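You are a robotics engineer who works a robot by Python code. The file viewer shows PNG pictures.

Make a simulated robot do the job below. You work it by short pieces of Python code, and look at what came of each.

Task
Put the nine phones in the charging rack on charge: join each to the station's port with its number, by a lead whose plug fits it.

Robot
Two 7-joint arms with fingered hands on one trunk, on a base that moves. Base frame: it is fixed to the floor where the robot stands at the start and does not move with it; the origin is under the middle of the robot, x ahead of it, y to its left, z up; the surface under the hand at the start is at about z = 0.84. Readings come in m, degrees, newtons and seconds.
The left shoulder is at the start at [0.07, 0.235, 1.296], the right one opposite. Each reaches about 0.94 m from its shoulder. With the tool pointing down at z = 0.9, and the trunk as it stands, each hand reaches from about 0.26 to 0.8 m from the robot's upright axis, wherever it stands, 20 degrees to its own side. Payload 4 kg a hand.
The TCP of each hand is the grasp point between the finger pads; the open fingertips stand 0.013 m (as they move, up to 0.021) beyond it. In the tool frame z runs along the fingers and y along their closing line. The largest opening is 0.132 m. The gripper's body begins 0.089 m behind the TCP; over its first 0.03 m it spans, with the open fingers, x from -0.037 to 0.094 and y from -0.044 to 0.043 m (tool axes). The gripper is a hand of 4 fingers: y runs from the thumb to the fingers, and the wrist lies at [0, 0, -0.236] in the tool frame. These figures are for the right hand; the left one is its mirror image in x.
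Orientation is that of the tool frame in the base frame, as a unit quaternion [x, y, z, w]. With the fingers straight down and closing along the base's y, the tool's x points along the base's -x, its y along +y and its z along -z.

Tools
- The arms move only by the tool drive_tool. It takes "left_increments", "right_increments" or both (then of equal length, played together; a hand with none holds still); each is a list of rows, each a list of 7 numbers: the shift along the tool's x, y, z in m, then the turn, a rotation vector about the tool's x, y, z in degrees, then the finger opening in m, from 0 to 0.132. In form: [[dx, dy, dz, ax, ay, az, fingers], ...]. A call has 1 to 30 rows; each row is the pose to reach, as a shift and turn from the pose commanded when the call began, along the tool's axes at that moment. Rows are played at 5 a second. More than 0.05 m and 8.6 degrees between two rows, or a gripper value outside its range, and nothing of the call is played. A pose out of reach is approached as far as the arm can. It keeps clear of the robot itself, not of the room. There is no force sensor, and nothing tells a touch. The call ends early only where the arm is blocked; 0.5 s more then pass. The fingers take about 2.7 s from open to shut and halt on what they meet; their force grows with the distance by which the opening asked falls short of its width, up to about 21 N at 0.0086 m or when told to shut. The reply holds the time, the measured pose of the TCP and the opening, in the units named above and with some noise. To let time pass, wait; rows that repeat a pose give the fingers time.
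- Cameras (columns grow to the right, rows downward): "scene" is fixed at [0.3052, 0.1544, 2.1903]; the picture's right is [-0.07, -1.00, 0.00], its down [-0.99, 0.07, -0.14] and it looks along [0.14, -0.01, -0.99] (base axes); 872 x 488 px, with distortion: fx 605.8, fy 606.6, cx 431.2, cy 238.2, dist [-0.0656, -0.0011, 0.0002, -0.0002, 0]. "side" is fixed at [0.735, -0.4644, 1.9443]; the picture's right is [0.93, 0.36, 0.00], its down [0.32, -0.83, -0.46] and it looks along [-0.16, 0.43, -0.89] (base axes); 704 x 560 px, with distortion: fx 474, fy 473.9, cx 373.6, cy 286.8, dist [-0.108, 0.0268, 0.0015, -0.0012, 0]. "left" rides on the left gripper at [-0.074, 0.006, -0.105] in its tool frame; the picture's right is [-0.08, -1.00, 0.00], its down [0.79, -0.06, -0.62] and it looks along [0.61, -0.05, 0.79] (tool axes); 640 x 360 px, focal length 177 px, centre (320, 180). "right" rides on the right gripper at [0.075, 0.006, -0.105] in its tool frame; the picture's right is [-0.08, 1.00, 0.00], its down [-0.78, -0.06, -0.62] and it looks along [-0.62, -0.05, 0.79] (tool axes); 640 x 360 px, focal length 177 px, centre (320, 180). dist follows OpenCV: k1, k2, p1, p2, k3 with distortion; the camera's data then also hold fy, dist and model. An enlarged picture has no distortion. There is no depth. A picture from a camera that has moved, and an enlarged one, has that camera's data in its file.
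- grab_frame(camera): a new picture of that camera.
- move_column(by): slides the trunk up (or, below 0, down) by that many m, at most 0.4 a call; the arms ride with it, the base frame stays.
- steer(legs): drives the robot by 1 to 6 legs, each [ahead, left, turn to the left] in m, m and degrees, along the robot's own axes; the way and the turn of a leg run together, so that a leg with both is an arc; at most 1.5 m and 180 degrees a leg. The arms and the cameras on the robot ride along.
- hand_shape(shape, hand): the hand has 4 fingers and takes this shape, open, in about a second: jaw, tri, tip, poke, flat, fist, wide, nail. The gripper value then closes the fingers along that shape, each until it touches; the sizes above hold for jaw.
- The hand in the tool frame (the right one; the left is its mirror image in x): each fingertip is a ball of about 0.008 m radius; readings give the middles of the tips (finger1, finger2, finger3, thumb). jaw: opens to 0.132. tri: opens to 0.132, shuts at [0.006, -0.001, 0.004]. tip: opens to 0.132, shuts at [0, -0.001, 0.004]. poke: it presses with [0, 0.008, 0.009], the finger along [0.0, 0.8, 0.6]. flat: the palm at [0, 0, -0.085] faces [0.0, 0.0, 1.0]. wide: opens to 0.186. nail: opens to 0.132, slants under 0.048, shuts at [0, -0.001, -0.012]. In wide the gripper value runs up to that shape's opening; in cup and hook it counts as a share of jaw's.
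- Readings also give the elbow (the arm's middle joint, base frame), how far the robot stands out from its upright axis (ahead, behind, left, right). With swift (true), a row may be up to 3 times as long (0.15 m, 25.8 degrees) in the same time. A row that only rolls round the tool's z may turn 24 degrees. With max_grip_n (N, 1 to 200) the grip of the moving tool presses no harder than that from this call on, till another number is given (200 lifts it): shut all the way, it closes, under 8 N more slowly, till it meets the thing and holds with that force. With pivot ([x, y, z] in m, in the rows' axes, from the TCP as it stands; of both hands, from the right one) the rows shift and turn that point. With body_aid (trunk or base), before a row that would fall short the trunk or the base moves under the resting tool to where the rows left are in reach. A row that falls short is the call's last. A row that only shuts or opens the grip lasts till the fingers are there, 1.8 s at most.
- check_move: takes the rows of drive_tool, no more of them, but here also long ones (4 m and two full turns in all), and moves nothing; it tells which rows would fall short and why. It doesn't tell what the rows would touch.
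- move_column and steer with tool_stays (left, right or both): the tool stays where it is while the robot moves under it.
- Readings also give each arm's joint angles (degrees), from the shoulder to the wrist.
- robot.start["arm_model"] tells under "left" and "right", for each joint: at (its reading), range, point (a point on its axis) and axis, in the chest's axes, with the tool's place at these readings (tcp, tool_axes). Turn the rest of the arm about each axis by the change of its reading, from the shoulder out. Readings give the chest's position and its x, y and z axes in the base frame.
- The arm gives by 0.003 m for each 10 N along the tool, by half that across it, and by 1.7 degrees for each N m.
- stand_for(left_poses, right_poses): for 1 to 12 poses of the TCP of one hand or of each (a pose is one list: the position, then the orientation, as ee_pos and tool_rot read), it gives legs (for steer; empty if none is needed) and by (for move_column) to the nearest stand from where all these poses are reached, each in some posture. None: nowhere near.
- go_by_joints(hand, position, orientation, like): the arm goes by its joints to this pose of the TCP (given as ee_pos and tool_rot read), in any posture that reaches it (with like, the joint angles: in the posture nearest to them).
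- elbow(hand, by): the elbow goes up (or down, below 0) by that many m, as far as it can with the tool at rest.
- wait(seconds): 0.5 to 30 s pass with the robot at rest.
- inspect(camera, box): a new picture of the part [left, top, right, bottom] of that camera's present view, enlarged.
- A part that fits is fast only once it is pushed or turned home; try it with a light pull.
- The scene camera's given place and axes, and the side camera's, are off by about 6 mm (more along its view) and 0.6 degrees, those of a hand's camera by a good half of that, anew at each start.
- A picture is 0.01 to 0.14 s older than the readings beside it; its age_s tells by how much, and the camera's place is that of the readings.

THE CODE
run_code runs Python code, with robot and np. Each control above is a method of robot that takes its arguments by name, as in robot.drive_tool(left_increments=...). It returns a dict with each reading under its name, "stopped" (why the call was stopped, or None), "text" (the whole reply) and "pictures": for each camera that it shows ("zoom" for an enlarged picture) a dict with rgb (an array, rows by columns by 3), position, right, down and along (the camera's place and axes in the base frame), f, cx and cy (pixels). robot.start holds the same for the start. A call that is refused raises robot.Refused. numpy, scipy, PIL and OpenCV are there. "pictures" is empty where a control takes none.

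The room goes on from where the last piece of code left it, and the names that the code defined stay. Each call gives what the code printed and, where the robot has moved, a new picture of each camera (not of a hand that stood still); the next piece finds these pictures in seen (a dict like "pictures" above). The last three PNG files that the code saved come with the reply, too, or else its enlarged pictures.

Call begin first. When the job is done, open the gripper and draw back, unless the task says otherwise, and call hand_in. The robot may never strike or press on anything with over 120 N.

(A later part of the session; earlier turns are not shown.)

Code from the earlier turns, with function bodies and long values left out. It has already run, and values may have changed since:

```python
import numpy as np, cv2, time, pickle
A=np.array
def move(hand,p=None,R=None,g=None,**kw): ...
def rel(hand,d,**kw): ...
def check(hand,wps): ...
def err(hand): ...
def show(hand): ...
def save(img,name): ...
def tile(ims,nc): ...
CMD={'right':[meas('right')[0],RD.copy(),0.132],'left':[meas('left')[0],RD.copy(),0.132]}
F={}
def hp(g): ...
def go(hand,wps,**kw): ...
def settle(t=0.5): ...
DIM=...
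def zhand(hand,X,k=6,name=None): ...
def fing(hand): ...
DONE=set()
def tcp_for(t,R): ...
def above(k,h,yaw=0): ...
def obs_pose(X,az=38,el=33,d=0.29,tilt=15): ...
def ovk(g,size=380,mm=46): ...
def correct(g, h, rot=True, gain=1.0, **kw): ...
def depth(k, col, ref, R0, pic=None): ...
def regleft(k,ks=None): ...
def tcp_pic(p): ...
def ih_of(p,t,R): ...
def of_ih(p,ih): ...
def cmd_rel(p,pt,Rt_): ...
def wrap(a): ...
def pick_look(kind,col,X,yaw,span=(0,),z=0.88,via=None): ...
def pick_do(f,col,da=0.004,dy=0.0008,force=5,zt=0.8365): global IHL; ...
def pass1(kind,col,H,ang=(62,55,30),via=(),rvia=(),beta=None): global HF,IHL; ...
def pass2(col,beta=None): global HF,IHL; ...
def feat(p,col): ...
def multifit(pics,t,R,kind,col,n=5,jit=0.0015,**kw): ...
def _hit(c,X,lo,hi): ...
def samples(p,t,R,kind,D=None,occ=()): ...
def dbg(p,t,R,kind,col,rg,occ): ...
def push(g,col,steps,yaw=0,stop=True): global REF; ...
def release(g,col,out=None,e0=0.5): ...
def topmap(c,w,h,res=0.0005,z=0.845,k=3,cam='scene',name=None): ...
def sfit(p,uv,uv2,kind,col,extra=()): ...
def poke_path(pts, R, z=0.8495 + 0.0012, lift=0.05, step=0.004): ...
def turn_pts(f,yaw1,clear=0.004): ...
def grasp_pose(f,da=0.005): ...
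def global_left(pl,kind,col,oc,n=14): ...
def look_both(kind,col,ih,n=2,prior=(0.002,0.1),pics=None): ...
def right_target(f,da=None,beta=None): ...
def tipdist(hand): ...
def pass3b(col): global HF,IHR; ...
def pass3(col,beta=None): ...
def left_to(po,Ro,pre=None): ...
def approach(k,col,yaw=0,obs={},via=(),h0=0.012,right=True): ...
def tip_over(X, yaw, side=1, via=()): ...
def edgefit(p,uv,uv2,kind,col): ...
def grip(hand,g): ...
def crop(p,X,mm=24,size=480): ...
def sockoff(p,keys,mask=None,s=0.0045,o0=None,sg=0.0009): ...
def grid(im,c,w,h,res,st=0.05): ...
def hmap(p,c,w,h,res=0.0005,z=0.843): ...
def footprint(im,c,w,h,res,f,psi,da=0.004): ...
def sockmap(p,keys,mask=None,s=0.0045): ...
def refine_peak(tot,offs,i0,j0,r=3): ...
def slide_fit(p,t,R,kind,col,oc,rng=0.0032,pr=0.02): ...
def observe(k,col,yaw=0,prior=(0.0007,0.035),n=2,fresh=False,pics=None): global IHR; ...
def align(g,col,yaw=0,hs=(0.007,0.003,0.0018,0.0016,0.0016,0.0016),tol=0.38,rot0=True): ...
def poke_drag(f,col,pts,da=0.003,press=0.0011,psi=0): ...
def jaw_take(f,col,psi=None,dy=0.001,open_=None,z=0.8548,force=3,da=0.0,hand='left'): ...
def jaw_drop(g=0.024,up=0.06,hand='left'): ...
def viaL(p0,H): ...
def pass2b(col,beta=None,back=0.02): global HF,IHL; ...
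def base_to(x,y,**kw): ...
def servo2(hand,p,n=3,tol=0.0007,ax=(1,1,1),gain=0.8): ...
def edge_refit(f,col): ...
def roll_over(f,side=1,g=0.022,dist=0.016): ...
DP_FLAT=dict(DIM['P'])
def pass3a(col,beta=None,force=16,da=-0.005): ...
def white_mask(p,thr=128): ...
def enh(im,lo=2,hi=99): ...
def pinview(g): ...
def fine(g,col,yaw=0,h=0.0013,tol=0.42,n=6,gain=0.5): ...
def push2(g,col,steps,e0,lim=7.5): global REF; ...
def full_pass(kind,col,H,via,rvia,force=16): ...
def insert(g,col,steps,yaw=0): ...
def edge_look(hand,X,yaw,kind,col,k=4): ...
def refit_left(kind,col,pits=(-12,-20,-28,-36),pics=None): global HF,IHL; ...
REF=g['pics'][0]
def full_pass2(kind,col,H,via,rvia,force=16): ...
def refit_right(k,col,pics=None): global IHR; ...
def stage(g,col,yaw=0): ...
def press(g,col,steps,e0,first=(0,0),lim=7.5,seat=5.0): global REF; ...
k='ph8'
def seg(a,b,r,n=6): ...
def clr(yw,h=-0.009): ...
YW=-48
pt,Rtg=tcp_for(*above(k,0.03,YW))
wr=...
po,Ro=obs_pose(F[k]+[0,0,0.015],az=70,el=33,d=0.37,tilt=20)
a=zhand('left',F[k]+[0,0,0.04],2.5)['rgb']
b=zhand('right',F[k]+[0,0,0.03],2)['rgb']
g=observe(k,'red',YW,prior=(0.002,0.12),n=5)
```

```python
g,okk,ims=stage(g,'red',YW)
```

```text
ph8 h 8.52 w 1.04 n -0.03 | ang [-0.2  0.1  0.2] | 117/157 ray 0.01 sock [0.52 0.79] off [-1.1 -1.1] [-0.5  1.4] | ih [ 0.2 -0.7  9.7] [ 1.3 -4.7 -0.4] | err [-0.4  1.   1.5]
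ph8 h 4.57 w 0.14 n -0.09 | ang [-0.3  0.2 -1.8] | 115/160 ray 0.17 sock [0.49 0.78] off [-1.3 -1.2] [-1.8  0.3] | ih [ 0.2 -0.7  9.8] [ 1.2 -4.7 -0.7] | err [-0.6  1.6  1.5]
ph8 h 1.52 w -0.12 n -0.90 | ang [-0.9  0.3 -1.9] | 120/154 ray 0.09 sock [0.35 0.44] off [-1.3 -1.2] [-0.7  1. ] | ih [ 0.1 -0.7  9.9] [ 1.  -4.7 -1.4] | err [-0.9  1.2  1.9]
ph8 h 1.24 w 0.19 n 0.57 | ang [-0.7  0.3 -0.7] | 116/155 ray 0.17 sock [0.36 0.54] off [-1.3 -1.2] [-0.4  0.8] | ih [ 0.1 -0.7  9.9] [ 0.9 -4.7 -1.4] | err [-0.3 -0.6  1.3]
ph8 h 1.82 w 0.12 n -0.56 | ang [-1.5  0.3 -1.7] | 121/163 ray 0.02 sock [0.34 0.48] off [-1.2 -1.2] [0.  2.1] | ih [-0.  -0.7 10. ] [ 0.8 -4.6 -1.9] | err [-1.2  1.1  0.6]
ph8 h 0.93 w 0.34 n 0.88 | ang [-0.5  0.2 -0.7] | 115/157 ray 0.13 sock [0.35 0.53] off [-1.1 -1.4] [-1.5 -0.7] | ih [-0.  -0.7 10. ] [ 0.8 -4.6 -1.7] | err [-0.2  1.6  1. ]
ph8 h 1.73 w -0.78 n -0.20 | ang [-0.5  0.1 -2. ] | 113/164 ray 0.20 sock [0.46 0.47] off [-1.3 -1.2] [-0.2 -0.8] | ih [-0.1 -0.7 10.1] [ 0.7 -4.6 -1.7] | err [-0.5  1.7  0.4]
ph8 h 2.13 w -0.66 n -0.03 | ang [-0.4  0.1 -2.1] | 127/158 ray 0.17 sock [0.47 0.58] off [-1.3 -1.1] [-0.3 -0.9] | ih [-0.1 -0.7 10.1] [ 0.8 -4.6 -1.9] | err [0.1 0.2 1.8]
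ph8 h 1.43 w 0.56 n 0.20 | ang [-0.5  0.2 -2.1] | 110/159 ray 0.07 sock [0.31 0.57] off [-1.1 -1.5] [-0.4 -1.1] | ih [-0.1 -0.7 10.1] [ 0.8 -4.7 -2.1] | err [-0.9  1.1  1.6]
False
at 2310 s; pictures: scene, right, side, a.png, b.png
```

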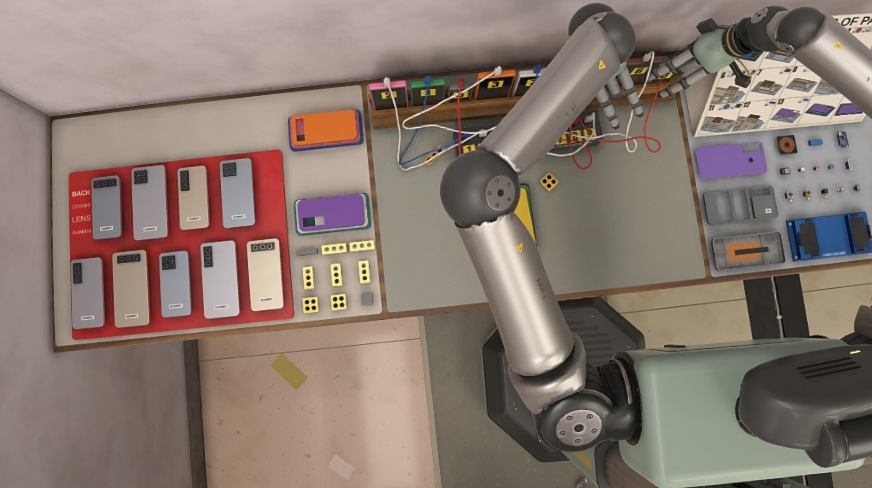

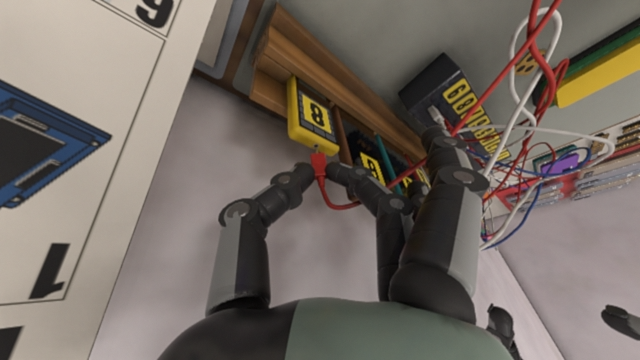

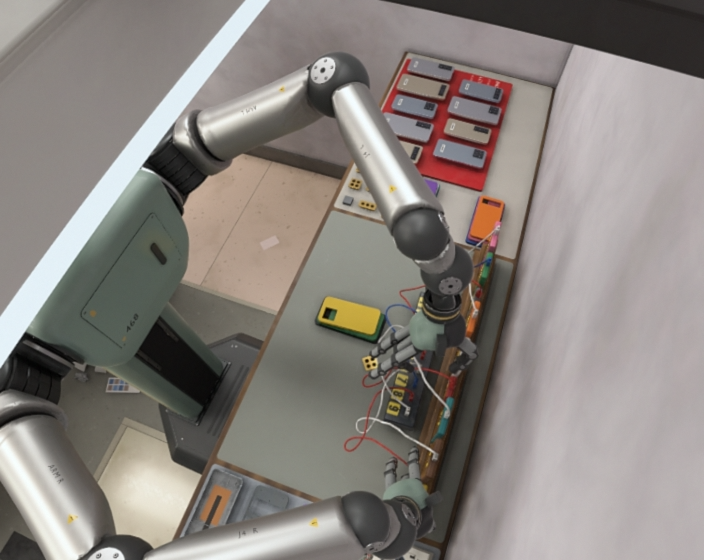

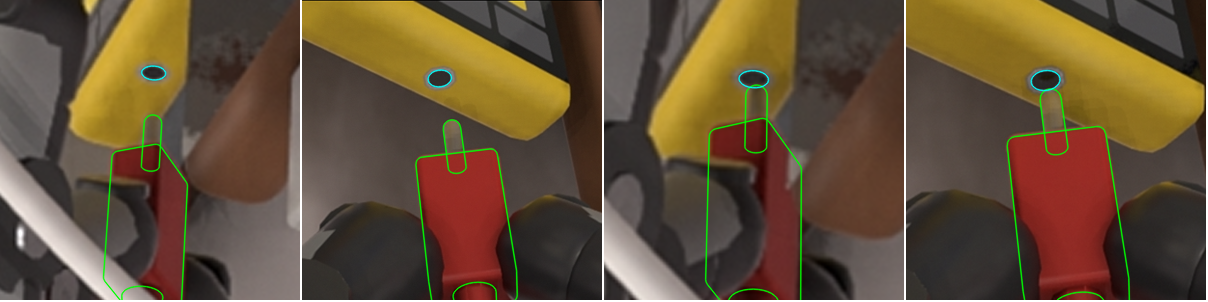

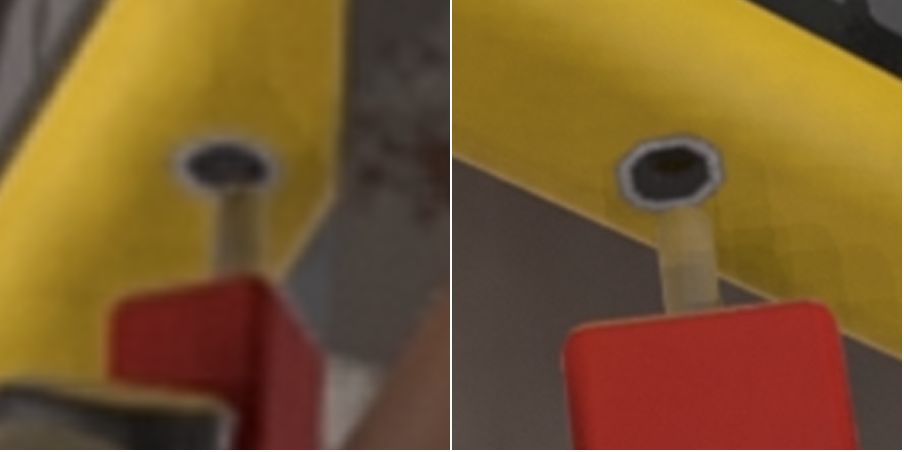

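```python
e0=1.3; f=press(g,'red',[0.0025,0.002],e0,first=(-0.00015,-0.0005))
save(tile([crop(zhand(h,F[k],6),F[k]+[0,0,0.003],20,450) for h in('left','right')],2),'b.png')
```

```text
ph8 depth 0.44 of 8.8 miss 0.47 ang [-1.1  0.9 -1.1] 42/61 | cmd z 1.0094 err [-0.6  0.5  1.9] gap 0.0079
ph8 depth 0.59 of 8.8 miss 0.24 ang [-1.2 -0.3 -1.5] 43/62 | cmd z 1.0074 err [-0.3  0.6  3.5] gap 0.008
at 2311 s; pictures: scene, side, a.png, b.png
```

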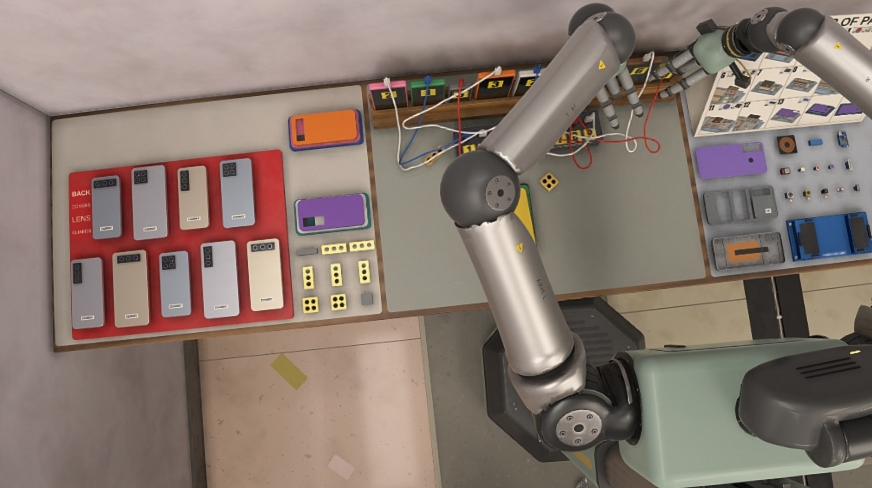

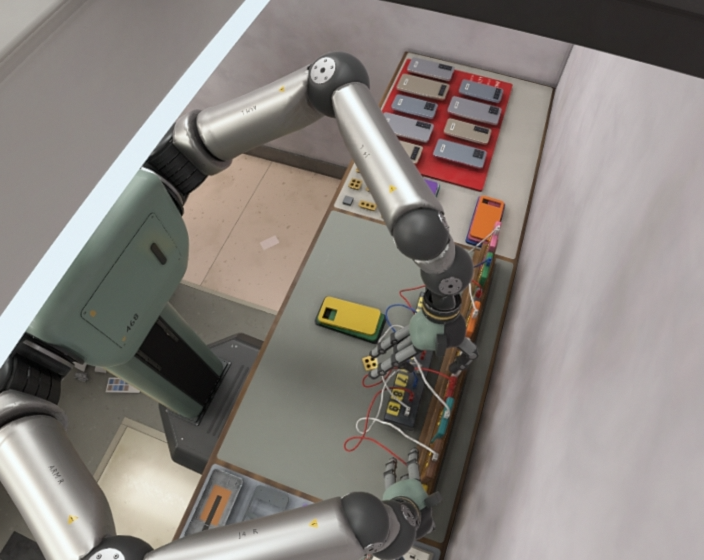

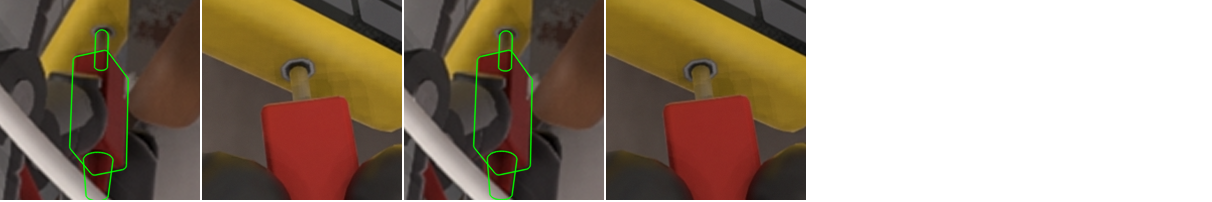

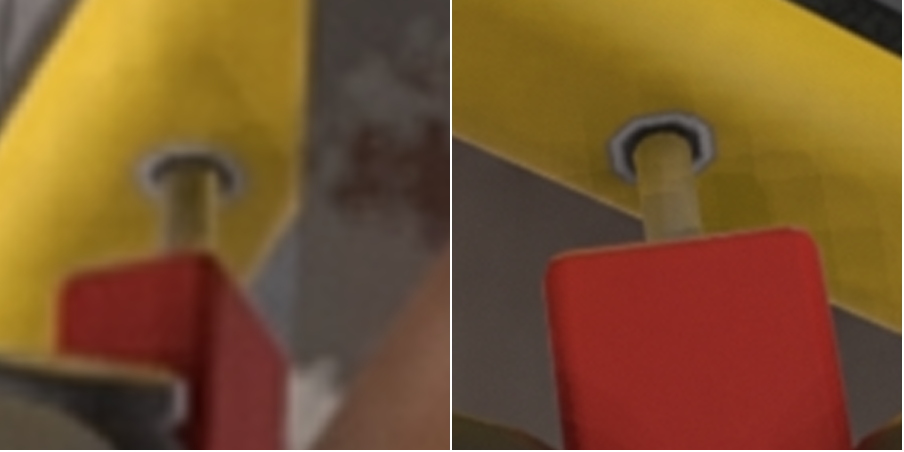

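```python
import datetime
import dis
f=press(g,'red',[0.002,0.002,0.002,0.002,0.0015,0.0015,0.0015,0.001],e0)
```

```text
ph8 depth 2.15 of 8.8 miss 0.41 ang [-0.4 -0.5 -1.4] 45/64 | cmd z 1.0054 err [-0.2  1.2  2.4] gap 0.0081
ph8 depth 2.76 of 8.8 miss 0.07 ang [-0.4 -0.4 -1.5] 39/64 | cmd z 1.0034 err [0.1 1.7 4. ] gap 0.0082
ph8 depth 4.12 of 8.8 miss 0.55 ang [ 0.3  0.2 -0.1] 43/63 | cmd z 1.0014 err [0.5 1.2 4.5] gap 0.0079
ph8 depth 4.11 of 8.8 miss 0.27 ang [ 0.   0.2 -3. ] 36/63 | cmd z 0.9994 err [0.1 0.8 5.4] gap 0.0085
ph8 depth 6.81 of 8.8 miss 0.66 ang [ 0.2  0.1 -2.2] 40/64 | cmd z 0.9979 err [-0.2 -0.1  4.6] gap 0.0085
ph8 depth 8.29 of 8.8 miss 0.43 ang [ 0.3  0.4 -3.8] 37/63 | cmd z 0.9964 err [1.1 1.4 5.2] gap 0.0085
ph8 depth 8.42 of 8.8 miss 0.37 ang [ 1.  -0.7 -3.4] 45/64 | cmd z 0.9949 err [0.7 1.1 6.4] gap 0.0086
at 2315 s; pictures: scene, right, side, a.png
```

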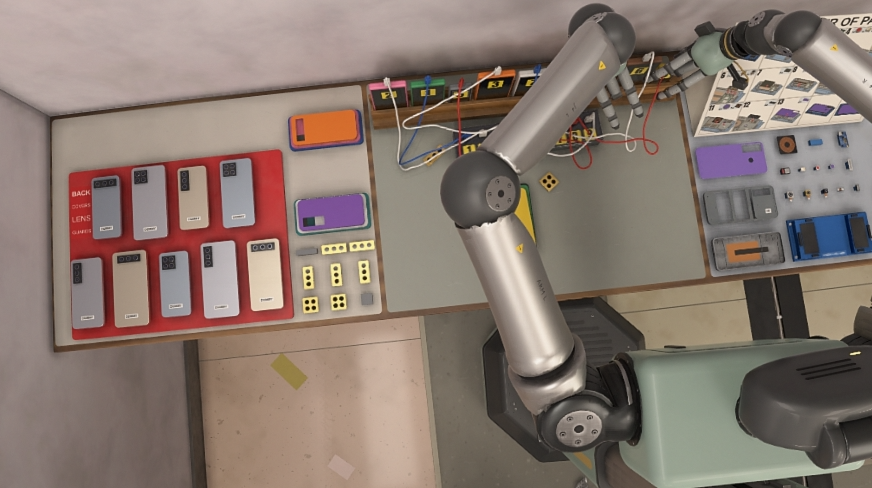

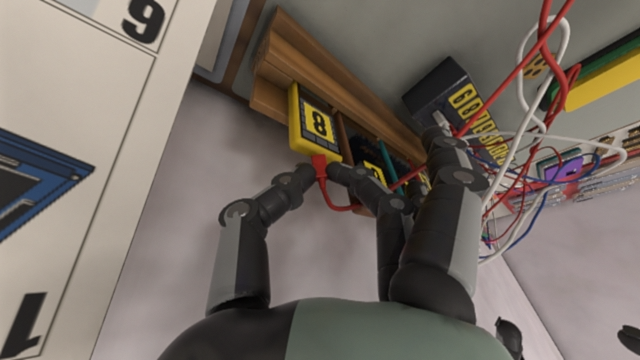

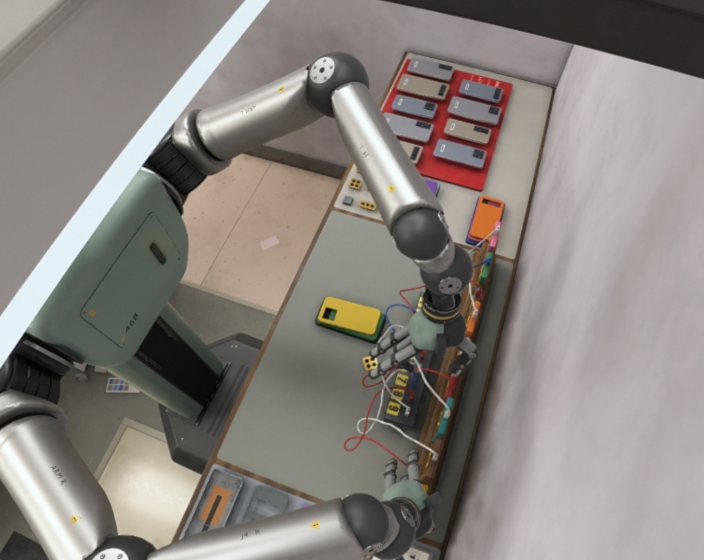

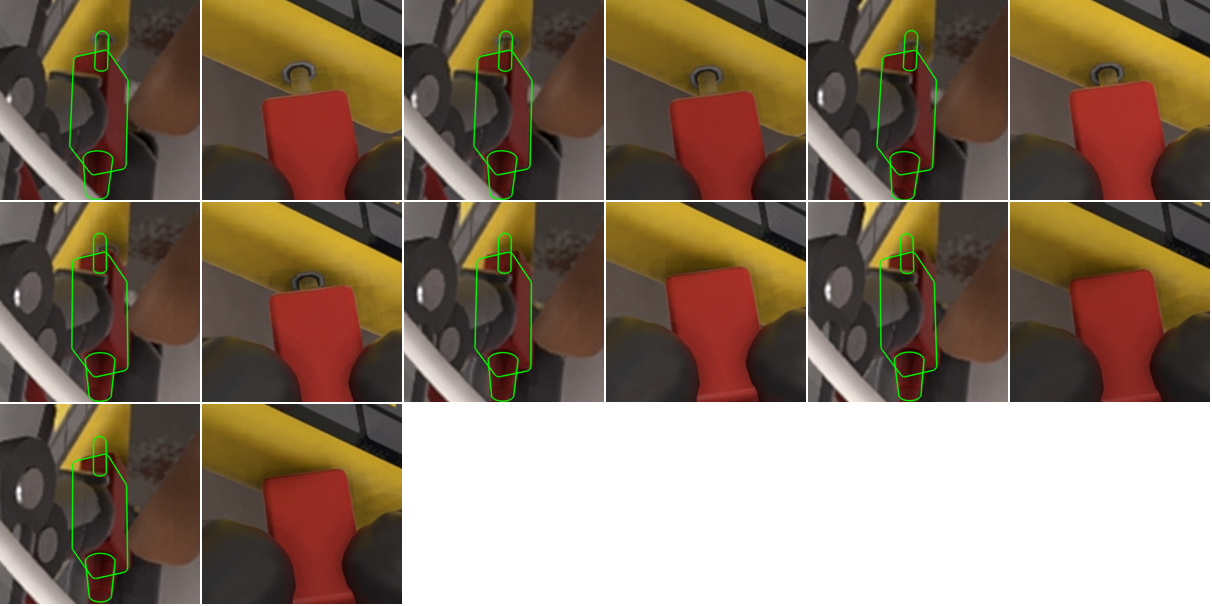

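```python
f=press(g,'red',[0.001],e0)
dis.dis(release)
```

```text
ph8 depth 8.83 of 8.8 miss 0.18 ang [ 1.7 -0.4 -1.5] 40/63 | cmd z 0.9939 err [0.7 1.1 7.4] gap 0.0086
   2           RESUME                   0

   3           LOAD_FAST                0 (g)
               LOAD_CONST               1 ('k')
               BINARY_SUBSCR
               STORE_FAST               4 (k)
               LOAD_GLOBAL              1 (err + NULL)
               LOAD_CONST               2 ('right')
               CALL                     1
               LOAD_CONST               3 (0)
               BINARY_SUBSCR
               LOAD_CONST               4 (2)
               BINARY_SUBSCR
               LOAD_FAST                3 (e0)
               BINARY_OP               10 (-)
               STORE_FAST               5 (e)

   4           LOAD_GLOBAL              3 (rel + NULL)
               LOAD_CONST               2 ('right')
               LOAD_CONST               3 (0)
               LOAD_CONST               3 (0)
               LOAD_FAST                5 (e)
               LOAD_CONST               5 (1000)
               BINARY_OP               11 (/)
               LOAD_CONST               6 (0.0003)
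               BINARY_OP                0 (+)
               BUILD_LIST               3
               LOAD_CONST               7 (0.003)
               LOAD_CONST               8 (('step',))
               CALL_KW                  3
               POP_TOP
               LOAD_GLOBAL              5 (depth + NULL)
               LOAD_FAST_LOAD_FAST     65 (k, col)
               LOAD_GLOBAL              6 (REF)
               LOAD_FAST                0 (g)
               LOAD_CONST               9 ('Rs')
               BINARY_SUBSCR
               CALL                     4
               STORE_FAST               6 (f0)

   5           LOAD_GLOBAL              3 (rel + NULL)
               LOAD_CONST               2 ('right')
               BUILD_LIST               0
               LOAD_CONST              10 ((0, 0, 0.0012))
               LIST_EXTEND              1
               CALL                     2
               POP_TOP
               LOAD_GLOBAL              5 (depth + NULL)
               LOAD_FAST_LOAD_FAST     65 (k, col)
               LOAD_GLOBAL              6 (REF)
               LOAD_FAST                0 (g)
               LOAD_CONST               9 ('Rs')
               BINARY_SUBSCR
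               CALL                     4
               STORE_FAST               7 (f1)

   6           LOAD_GLOBAL              3 (rel + NULL)
               LOAD_CONST               2 ('right')
               BUILD_LIST               0
               LOAD_CONST              11 ((0, 0, -0.005))
               LIST_EXTEND              1
               LOAD_CONST               7 (0.003)
               LOAD_CONST               8 (('step',))
               CALL_KW                  3
               POP_TOP
               LOAD_GLOBAL              3 (rel + NULL)
               LOAD_CONST               2 ('right')
               BUILD_LIST               0
               LOAD_CONST              12 ((0, 0, 0.003))
               LIST_EXTEND              1
               CALL                     2
               POP_TOP

   7           LOAD_GLOBAL              9 (move + NULL)
               LOAD_CONST               2 ('right')
               LOAD_CONST              13 (0.028)
               LOAD_CONST              14 (1)
               LOAD_CONST              15 (('g', 'hold'))
               CALL_KW                  3
               POP_TOP
               LOAD_GLOBAL             10 (CMD)
               LOAD_CONST               2 ('right')
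               BINARY_SUBSCR
               LOAD_CONST               3 (0)
               BINARY_SUBSCR
               LOAD_ATTR               13 (copy + NULL|self)
               CALL                     0
               STORE_FAST               8 (P0)

   8           LOAD_FAST                2 (out)
               COPY                     1
               TO_BOOL
               POP_JUMP_IF_TRUE        28 (to L1)
               POP_TOP
               BUILD_LIST               0
               LOAD_CONST              16 ((0, -0.02, 0.02))
               LIST_EXTEND              1
               BUILD_LIST               0
               LOAD_CONST              17 ((-0.01, -0.07, 0.07))
               LIST_EXTEND              1
               LOAD_CONST              18 (-0.06)
               LOAD_CONST              19 (-0.11)
               LOAD_GLOBAL             15 (max + NULL)
               LOAD_CONST              20 (0.09)
               LOAD_CONST              21 (1.12)
               LOAD_FAST                8 (P0)
               LOAD_CONST               4 (2)
               BINARY_SUBSCR
               BINARY_OP               10 (-)
               CALL                     2
               BUILD_LIST               3
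               BUILD_LIST               3
       L1:     STORE_FAST               2 (out)

   9           LOAD_GLOBAL             17 (go + NULL)
               LOAD_CONST               2 ('right')
               LOAD_FAST                2 (out)
               GET_ITER
               LOAD_FAST_AND_CLEAR      9 (o)
               SWAP                     2
       L2:     BUILD_LIST               0
               SWAP                     2
               GET_ITER
       L3:     FOR_ITER                18 (to L4)
               STORE_FAST_LOAD_FAST   152 (o, P0)
               LOAD_GLOBAL             19 (A + NULL)
               LOAD_FAST                9 (o)
               CALL                     1
               BINARY_OP                0 (+)
               LOAD_CONST               0 (None)
               BUILD_TUPLE              2
               LIST_APPEND              2
               JUMP_BACKWARD           20 (to L3)
       L4:     END_FOR
               POP_TOP
       L5:     SWAP                     2
               STORE_FAST               9 (o)
               LOAD_CONST              22 (0.012)
               LOAD_CONST               8 (('step',))
               CALL_KW                  3
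               POP_TOP
               LOAD_GLOBAL             21 (settle + NULL)
               LOAD_CONST              23 (1.0)
               CALL                     1
               POP_TOP

  10           LOAD_GLOBAL             22 (DONE)
               LOAD_ATTR               25 (add + NULL|self)
               LOAD_FAST                4 (k)
               CALL                     1
               POP_TOP
               LOAD_GLOBAL              5 (depth + NULL)
               LOAD_FAST_LOAD_FAST     65 (k, col)
               LOAD_GLOBAL              6 (REF)
               LOAD_FAST                0 (g)
               LOAD_CONST               9 ('Rs')
               BINARY_SUBSCR
               CALL                     4
               STORE_FAST_LOAD_FAST   167 (f2, f1)
               LOAD_FAST               10 (f2)
               BUILD_LIST               2
               RETURN_VALUE

  --   L6:     SWAP                     2
               POP_TOP

   9           SWAP                     2
               STORE_FAST               9 (o)
               RERAISE                  0
ExceptionTable:
  L2 to L5 -> L6 [5]
at 2316 s; pictures: scene, side, a.png
```

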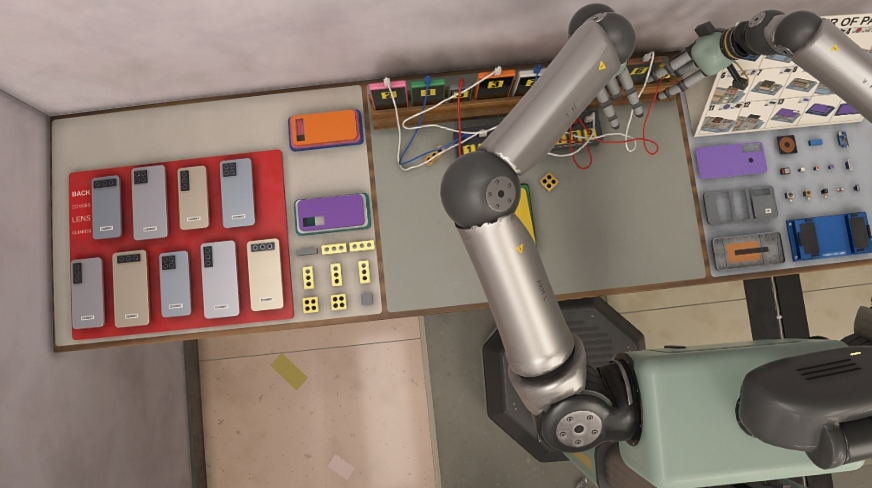

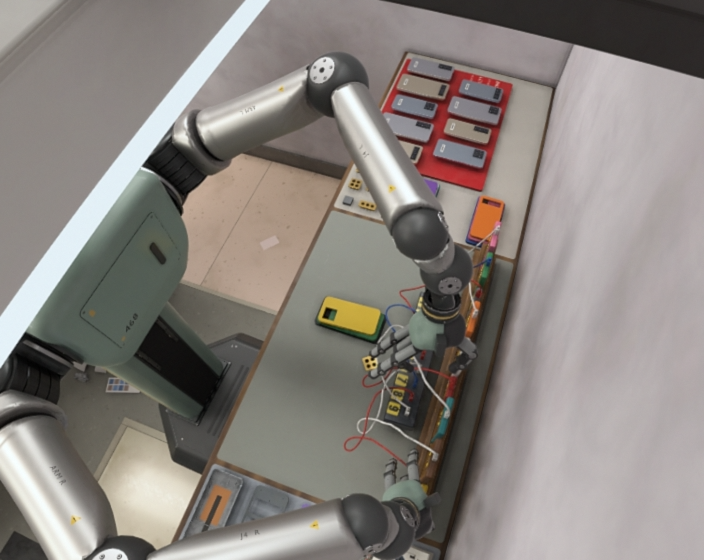

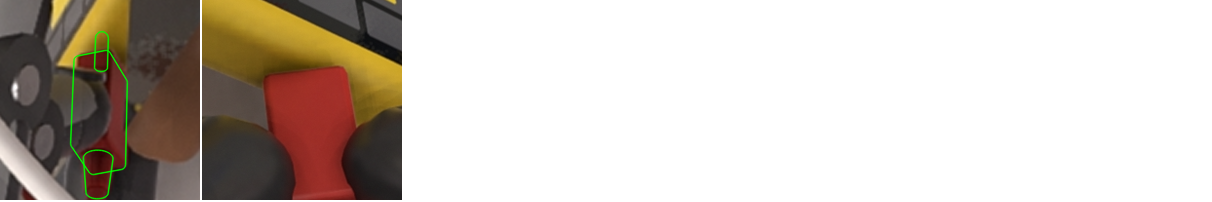

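```python
e=err('right')[0][2]-e0
rel('right',[0,0,e/1000+0.0003],step=0.003); f0=depth(k,'red',REF,g['Rs'])
rel('right',[0,0,0.0012]); f1=depth(k,'red',REF,g['Rs'])
rel('right',[0,0,-0.0062],step=0.003,tol=0.016); f1=depth(k,'red',REF,g['Rs']); rel('right',[0,0,0.004])
move('right',g=0.024,hold=1)
P0=CMD['right'][0].copy(); print(P0)
go('right',[(P0+A([0,0,0.025]),None)],step=0.008)
settle(0.5)
show('right')
```

```text
ph8 depth 8.35 of 8.8 miss 0.40 ang [ 1.   0.1 -0.7] 41/61 | cmd z 1.0003 err [ 0.7 -0.1  2.7] gap 0.0085
ph8 depth 8.81 of 8.8 miss 0.46 ang [ 0.  -0.3 -0.1] 40/64 | cmd z 1.0015 err [-1.1  0.1  0.9] gap 0.0085
ph8 depth 9.00 of 8.8 miss 0.10 ang [ 0.1  0.1 -0.7] 40/64 | cmd z 0.9953 err [-0.5  1.2  7.1] gap 0.0086
[ 0.804  -0.3909  0.9993]
right pos [0.8045, -0.3899, 1.0258] err [0.5 1.  1.5] [0.21 0.17 0.11] gap 0.0246 q [107.1, 24.9, -117.3, 72.9, -52.4, 23.0, 11.0] elb [0.4883, -0.6312, 1.3683]
at 2322 s; pictures: scene, right, side, 3322_zoom.png, 3324_zoom.png, 3326_zoom.png
```

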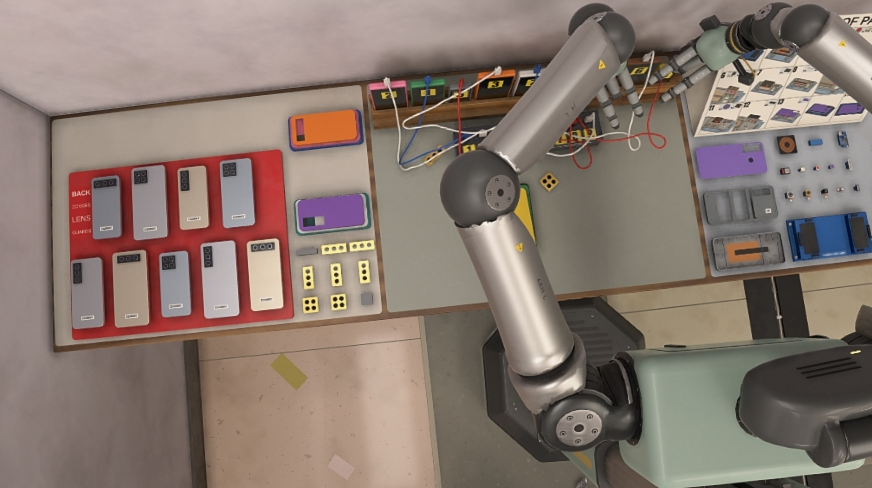

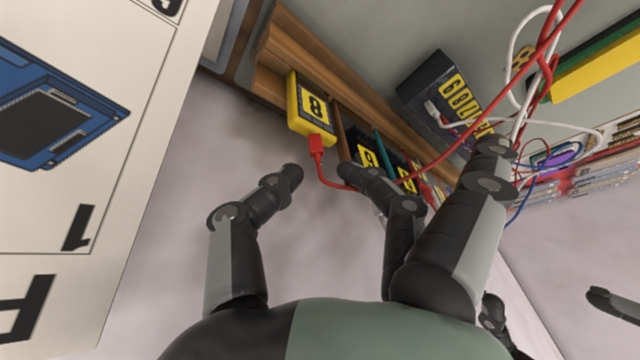

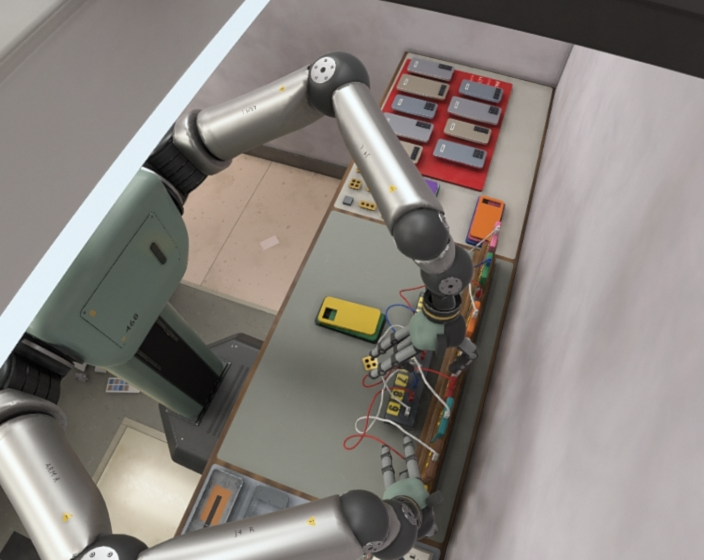

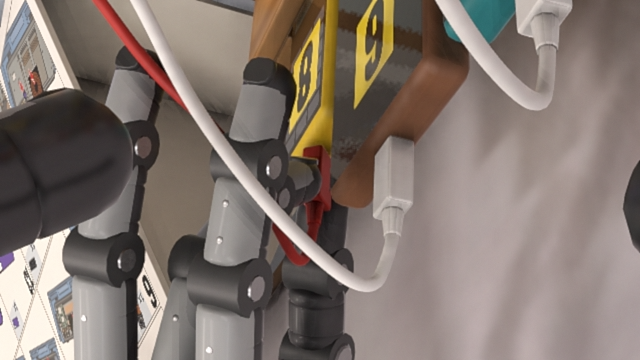

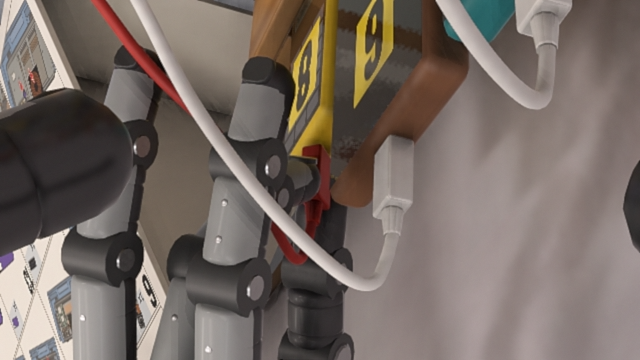

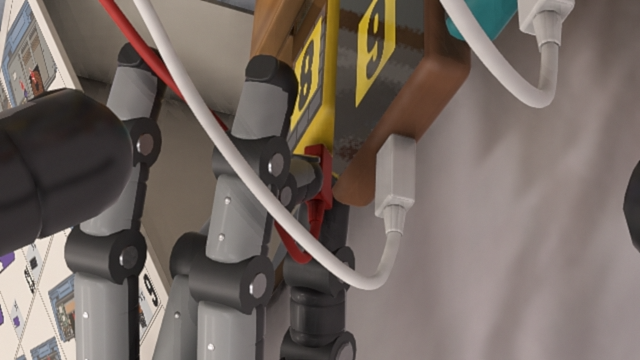

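```python
r1=robot.inspect(camera='right',box=[270,100,530,246]); r2=robot.inspect(camera='left',box=[160,60,480,240])
save(np.vstack([r1['pictures']['zoom']['rgb'],r2['pictures']['zoom']['rgb']]),'a.png')
print(fing('right') if True else '')
```

```text
pos [0.8045, -0.3899, 1.0258] f2 [-0.0001, 0.0204, 0.0045] th [0.0004, -0.0217, 0.005] gap 0.0246
at 2322 s; pictures: a.png
```

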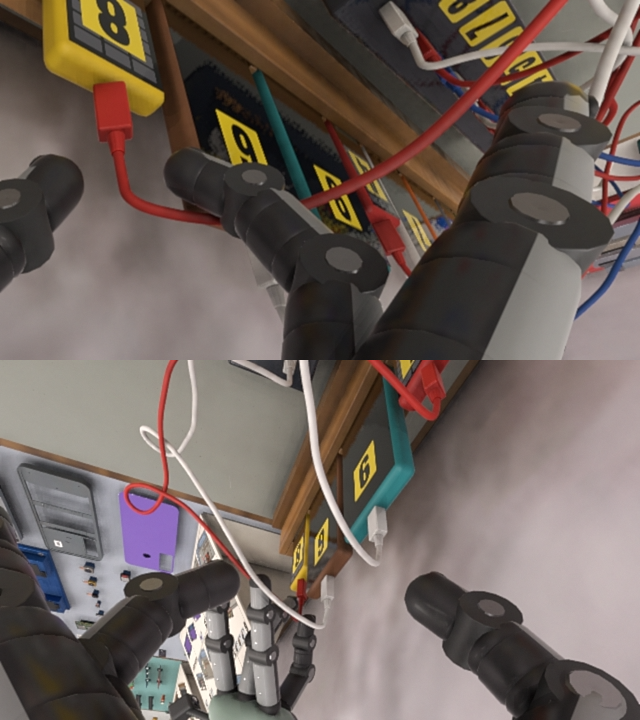

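```python
ims=[]
for d in ([0,0,0.045],[-0.002,0,0.065],[-0.005,0,0.09]):
    go('right',[(P0+A(d),None)],step=0.008); settle(0.5)
    ims.append(robot.inspect(camera='right',box=[220,60,540,240])['pictures']['zoom']['rgb'])
    show('right')
ims.append(robot.inspect(camera='left',box=[230,130,430,243])['pictures']['zoom']['rgb'])
save(tile(ims,2),'a.png')
```

```text
right pos [0.8028, -0.3896, 1.0444] err [-1.2  1.3  0.1] [0.21 0.17 0.11] gap 0.0246 q [108.9, 24.9, -116.7, 72.9, -54.1, 24.3, 11.0] elb [0.4863, -0.6301, 1.3799]
right pos [0.8026, -0.3896, 1.0669] err [0.6 1.3 2.6] [0.21 0.17 0.11] gap 0.0246 q [110.7, 25.1, -116.1, 73.1, -55.9, 25.5, 11.0] elb [0.483, -0.6318, 1.3904]
right pos [0.7998, -0.389, 1.0906] err [0.8 1.9 1.3] [0.25 0.06 0.09] gap 0.0246 q [113.0, 25.2, -115.3, 73.2, -58.1, 26.9, 11.0] elb [0.4785, -0.6293, 1.4018]
at 2327 s; pictures: scene, right, side, a.png
```

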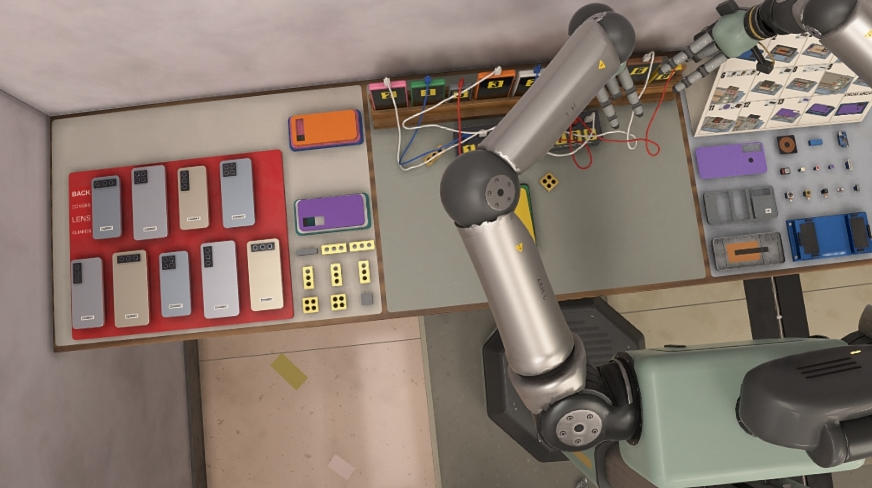

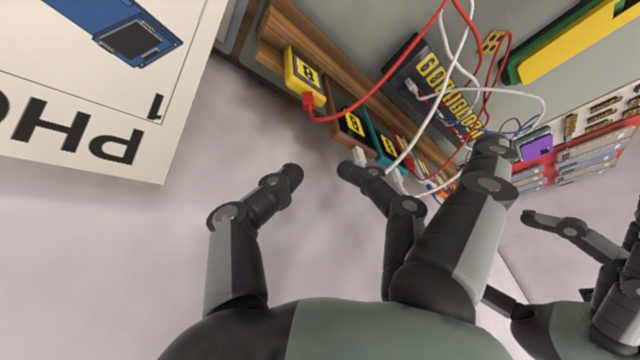

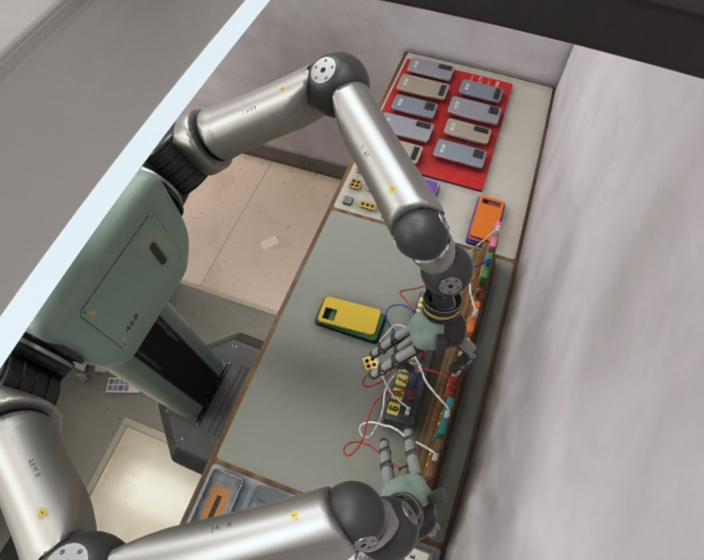

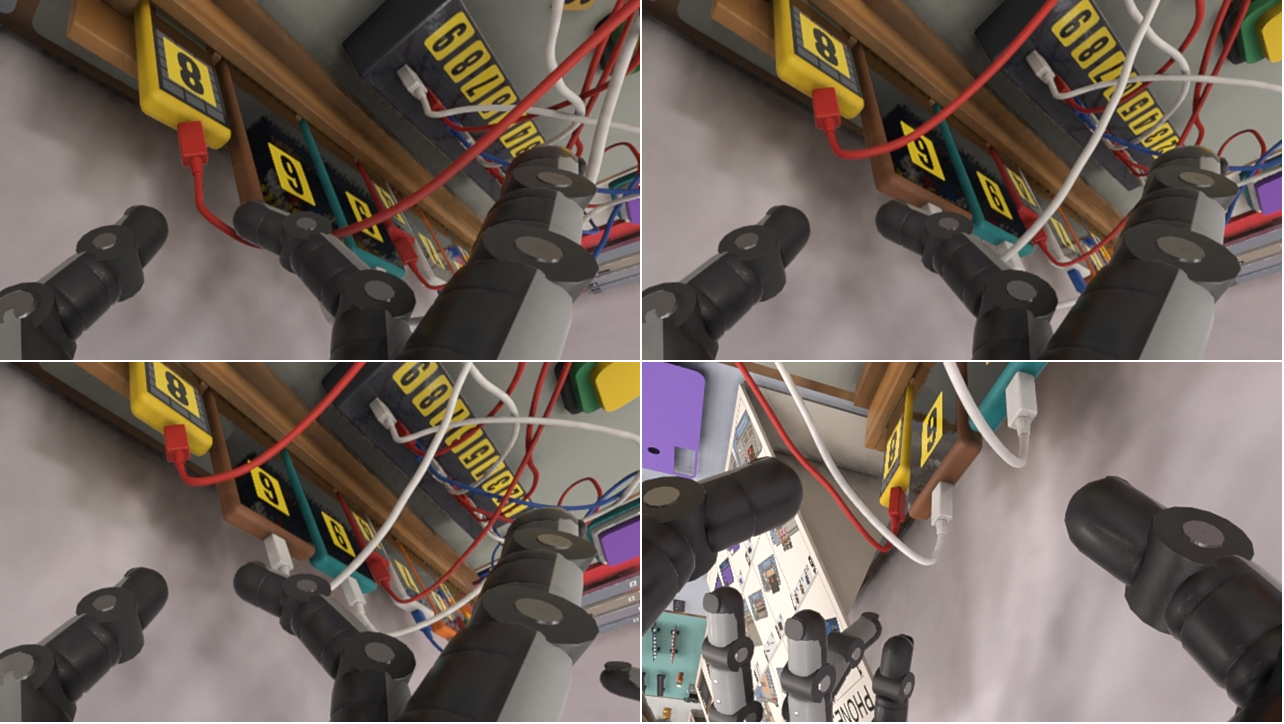

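```python
DONE.add('ph8'); DIM['P']=DP_FLAT
go('right',[(P0+A([-0.02,0,0.14]),None),(P0+A([-0.08,0,0.18]),None)],step=0.012); settle(0.5)
f2=depth(k,'red',REF,g['Rs'])
show('right'); show('left')
print(CMD['right'],CMD['left'])
```

```text
ph8 depth 10.61 of 8.8 miss 0.93 ang [ 0.1 -1.1  0.9] 40/87 | cmd z 1.1793 err [0.9 0.7 1.1] gap 0.0246
right pos [0.7249, -0.3902, 1.1804] err [0.9 0.7 1.1] [0.25 0.06 0.09] gap 0.0246 q [124.0, 33.0, -110.1, 90.0, -65.7, 28.0, 19.0] elb [0.4362, -0.6749, 1.451]
left pos [0.7426, -0.1904, 1.1264] err [-0.8  2.6  1.7] [-0.01  0.02 -0.16] gap 0.0602 q [121.6, 24.6, -118.9, 83.7, -55.6, 32.7, -2.9] elb [0.4594, 0.0831, 1.4423]
[array([ 0.724 , -0.3909,  1.1793]), array([[-0.6811, -0.7053,  0.1966],
       [-0.6415,  0.7042,  0.3041],
       [-0.3529,  0.081 , -0.9321]]), 0.024] [array([ 0.7434, -0.193 ,  1.1247]), array([[ 0.3214, -0.9397,  0.117 ],
       [-0.883 , -0.342 , -0.3214],
       [ 0.342 ,  0.    , -0.9397]]), 0.06]
at 2330 s; pictures: scene, right, side, 3352_zoom.png
```

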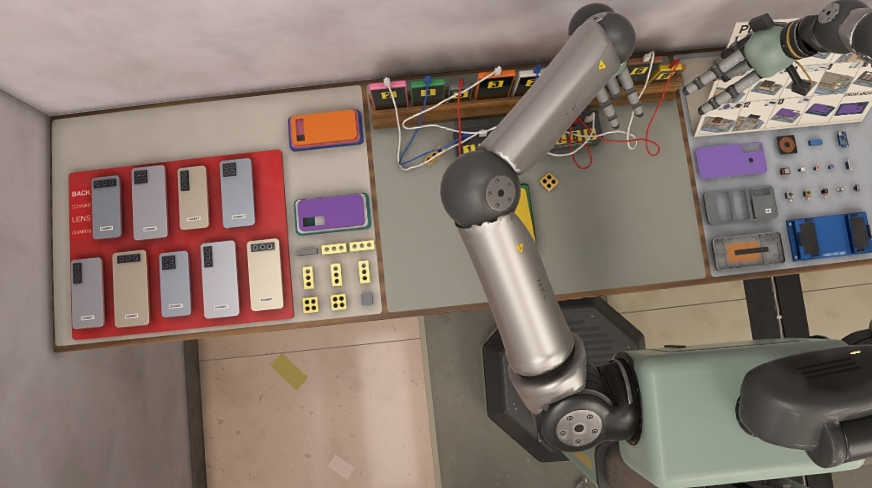

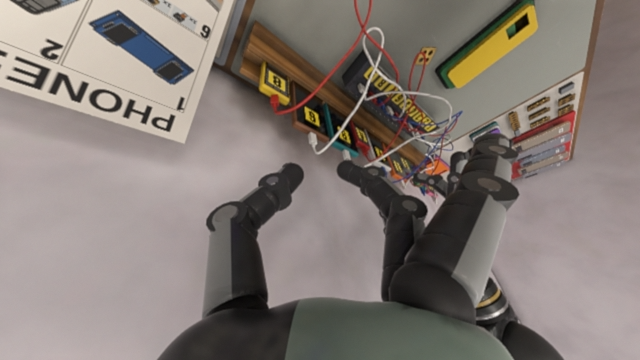

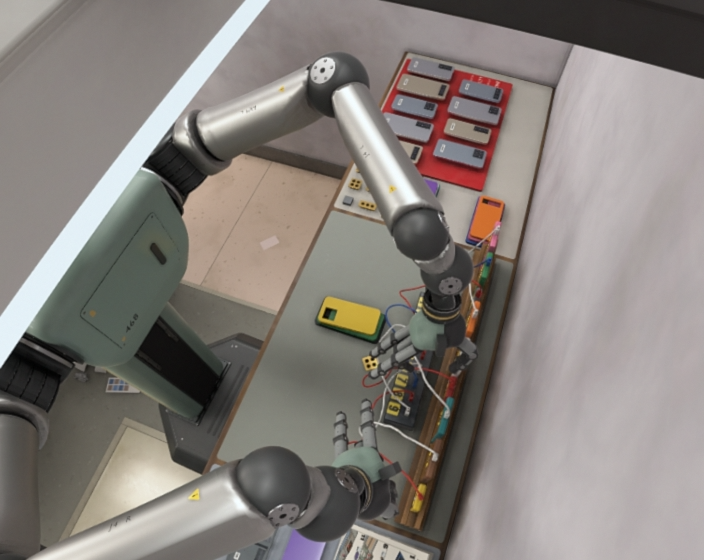

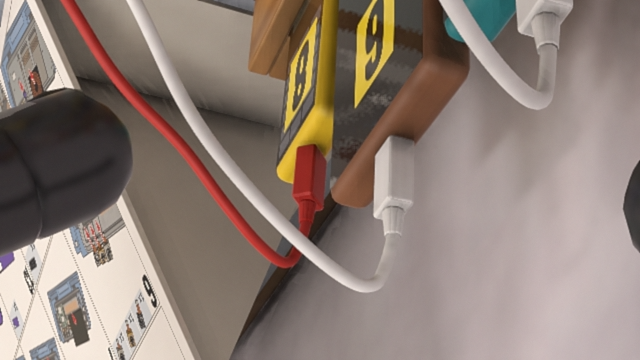

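```python
go('right',[(A([0.60,-0.42,1.19]),None),(A([0.50,-0.46,1.17]),None)],step=0.02)
go('left',[(A([0.73,-0.18,1.17]),None),(A([0.62,-0.08,1.20]),None),(A([0.47,0.03,1.16]),None)],step=0.02)
settle(1.0)
show('right'); show('left')
a=robot.inspect(camera='scene',box=[360,30,700,220])['pictures']['zoom']['rgb']; print(a.shape)
b=robot.inspect(camera='side',box=[290,210,540,520])['pictures']['zoom']['rgb']; print(b.shape)
```

```text
right pos [0.4987, -0.4598, 1.1711] err [-1.3  0.2  1.1] [0.25 0.06 0.09] gap 0.0246 q [134.7, 65.0, -101.8, 139.4, -72.4, 26.9, 38.2] elb [0.3009, -0.8111, 1.4093]
left pos [0.4714, 0.0309, 1.1602] err [1.4 0.9 0.2] [ 0.   -0.12 -0.04] gap 0.0602 q [167.3, 80.6, -135.8, 135.3, -84.0, 34.6, -12.2] elb [0.2163, 0.305, 1.361]
(487, 872, 3)
(563, 704, 3)
at 2339 s; pictures: scene, right, left, side, 3359_zoom.png, 3360_zoom.png
```

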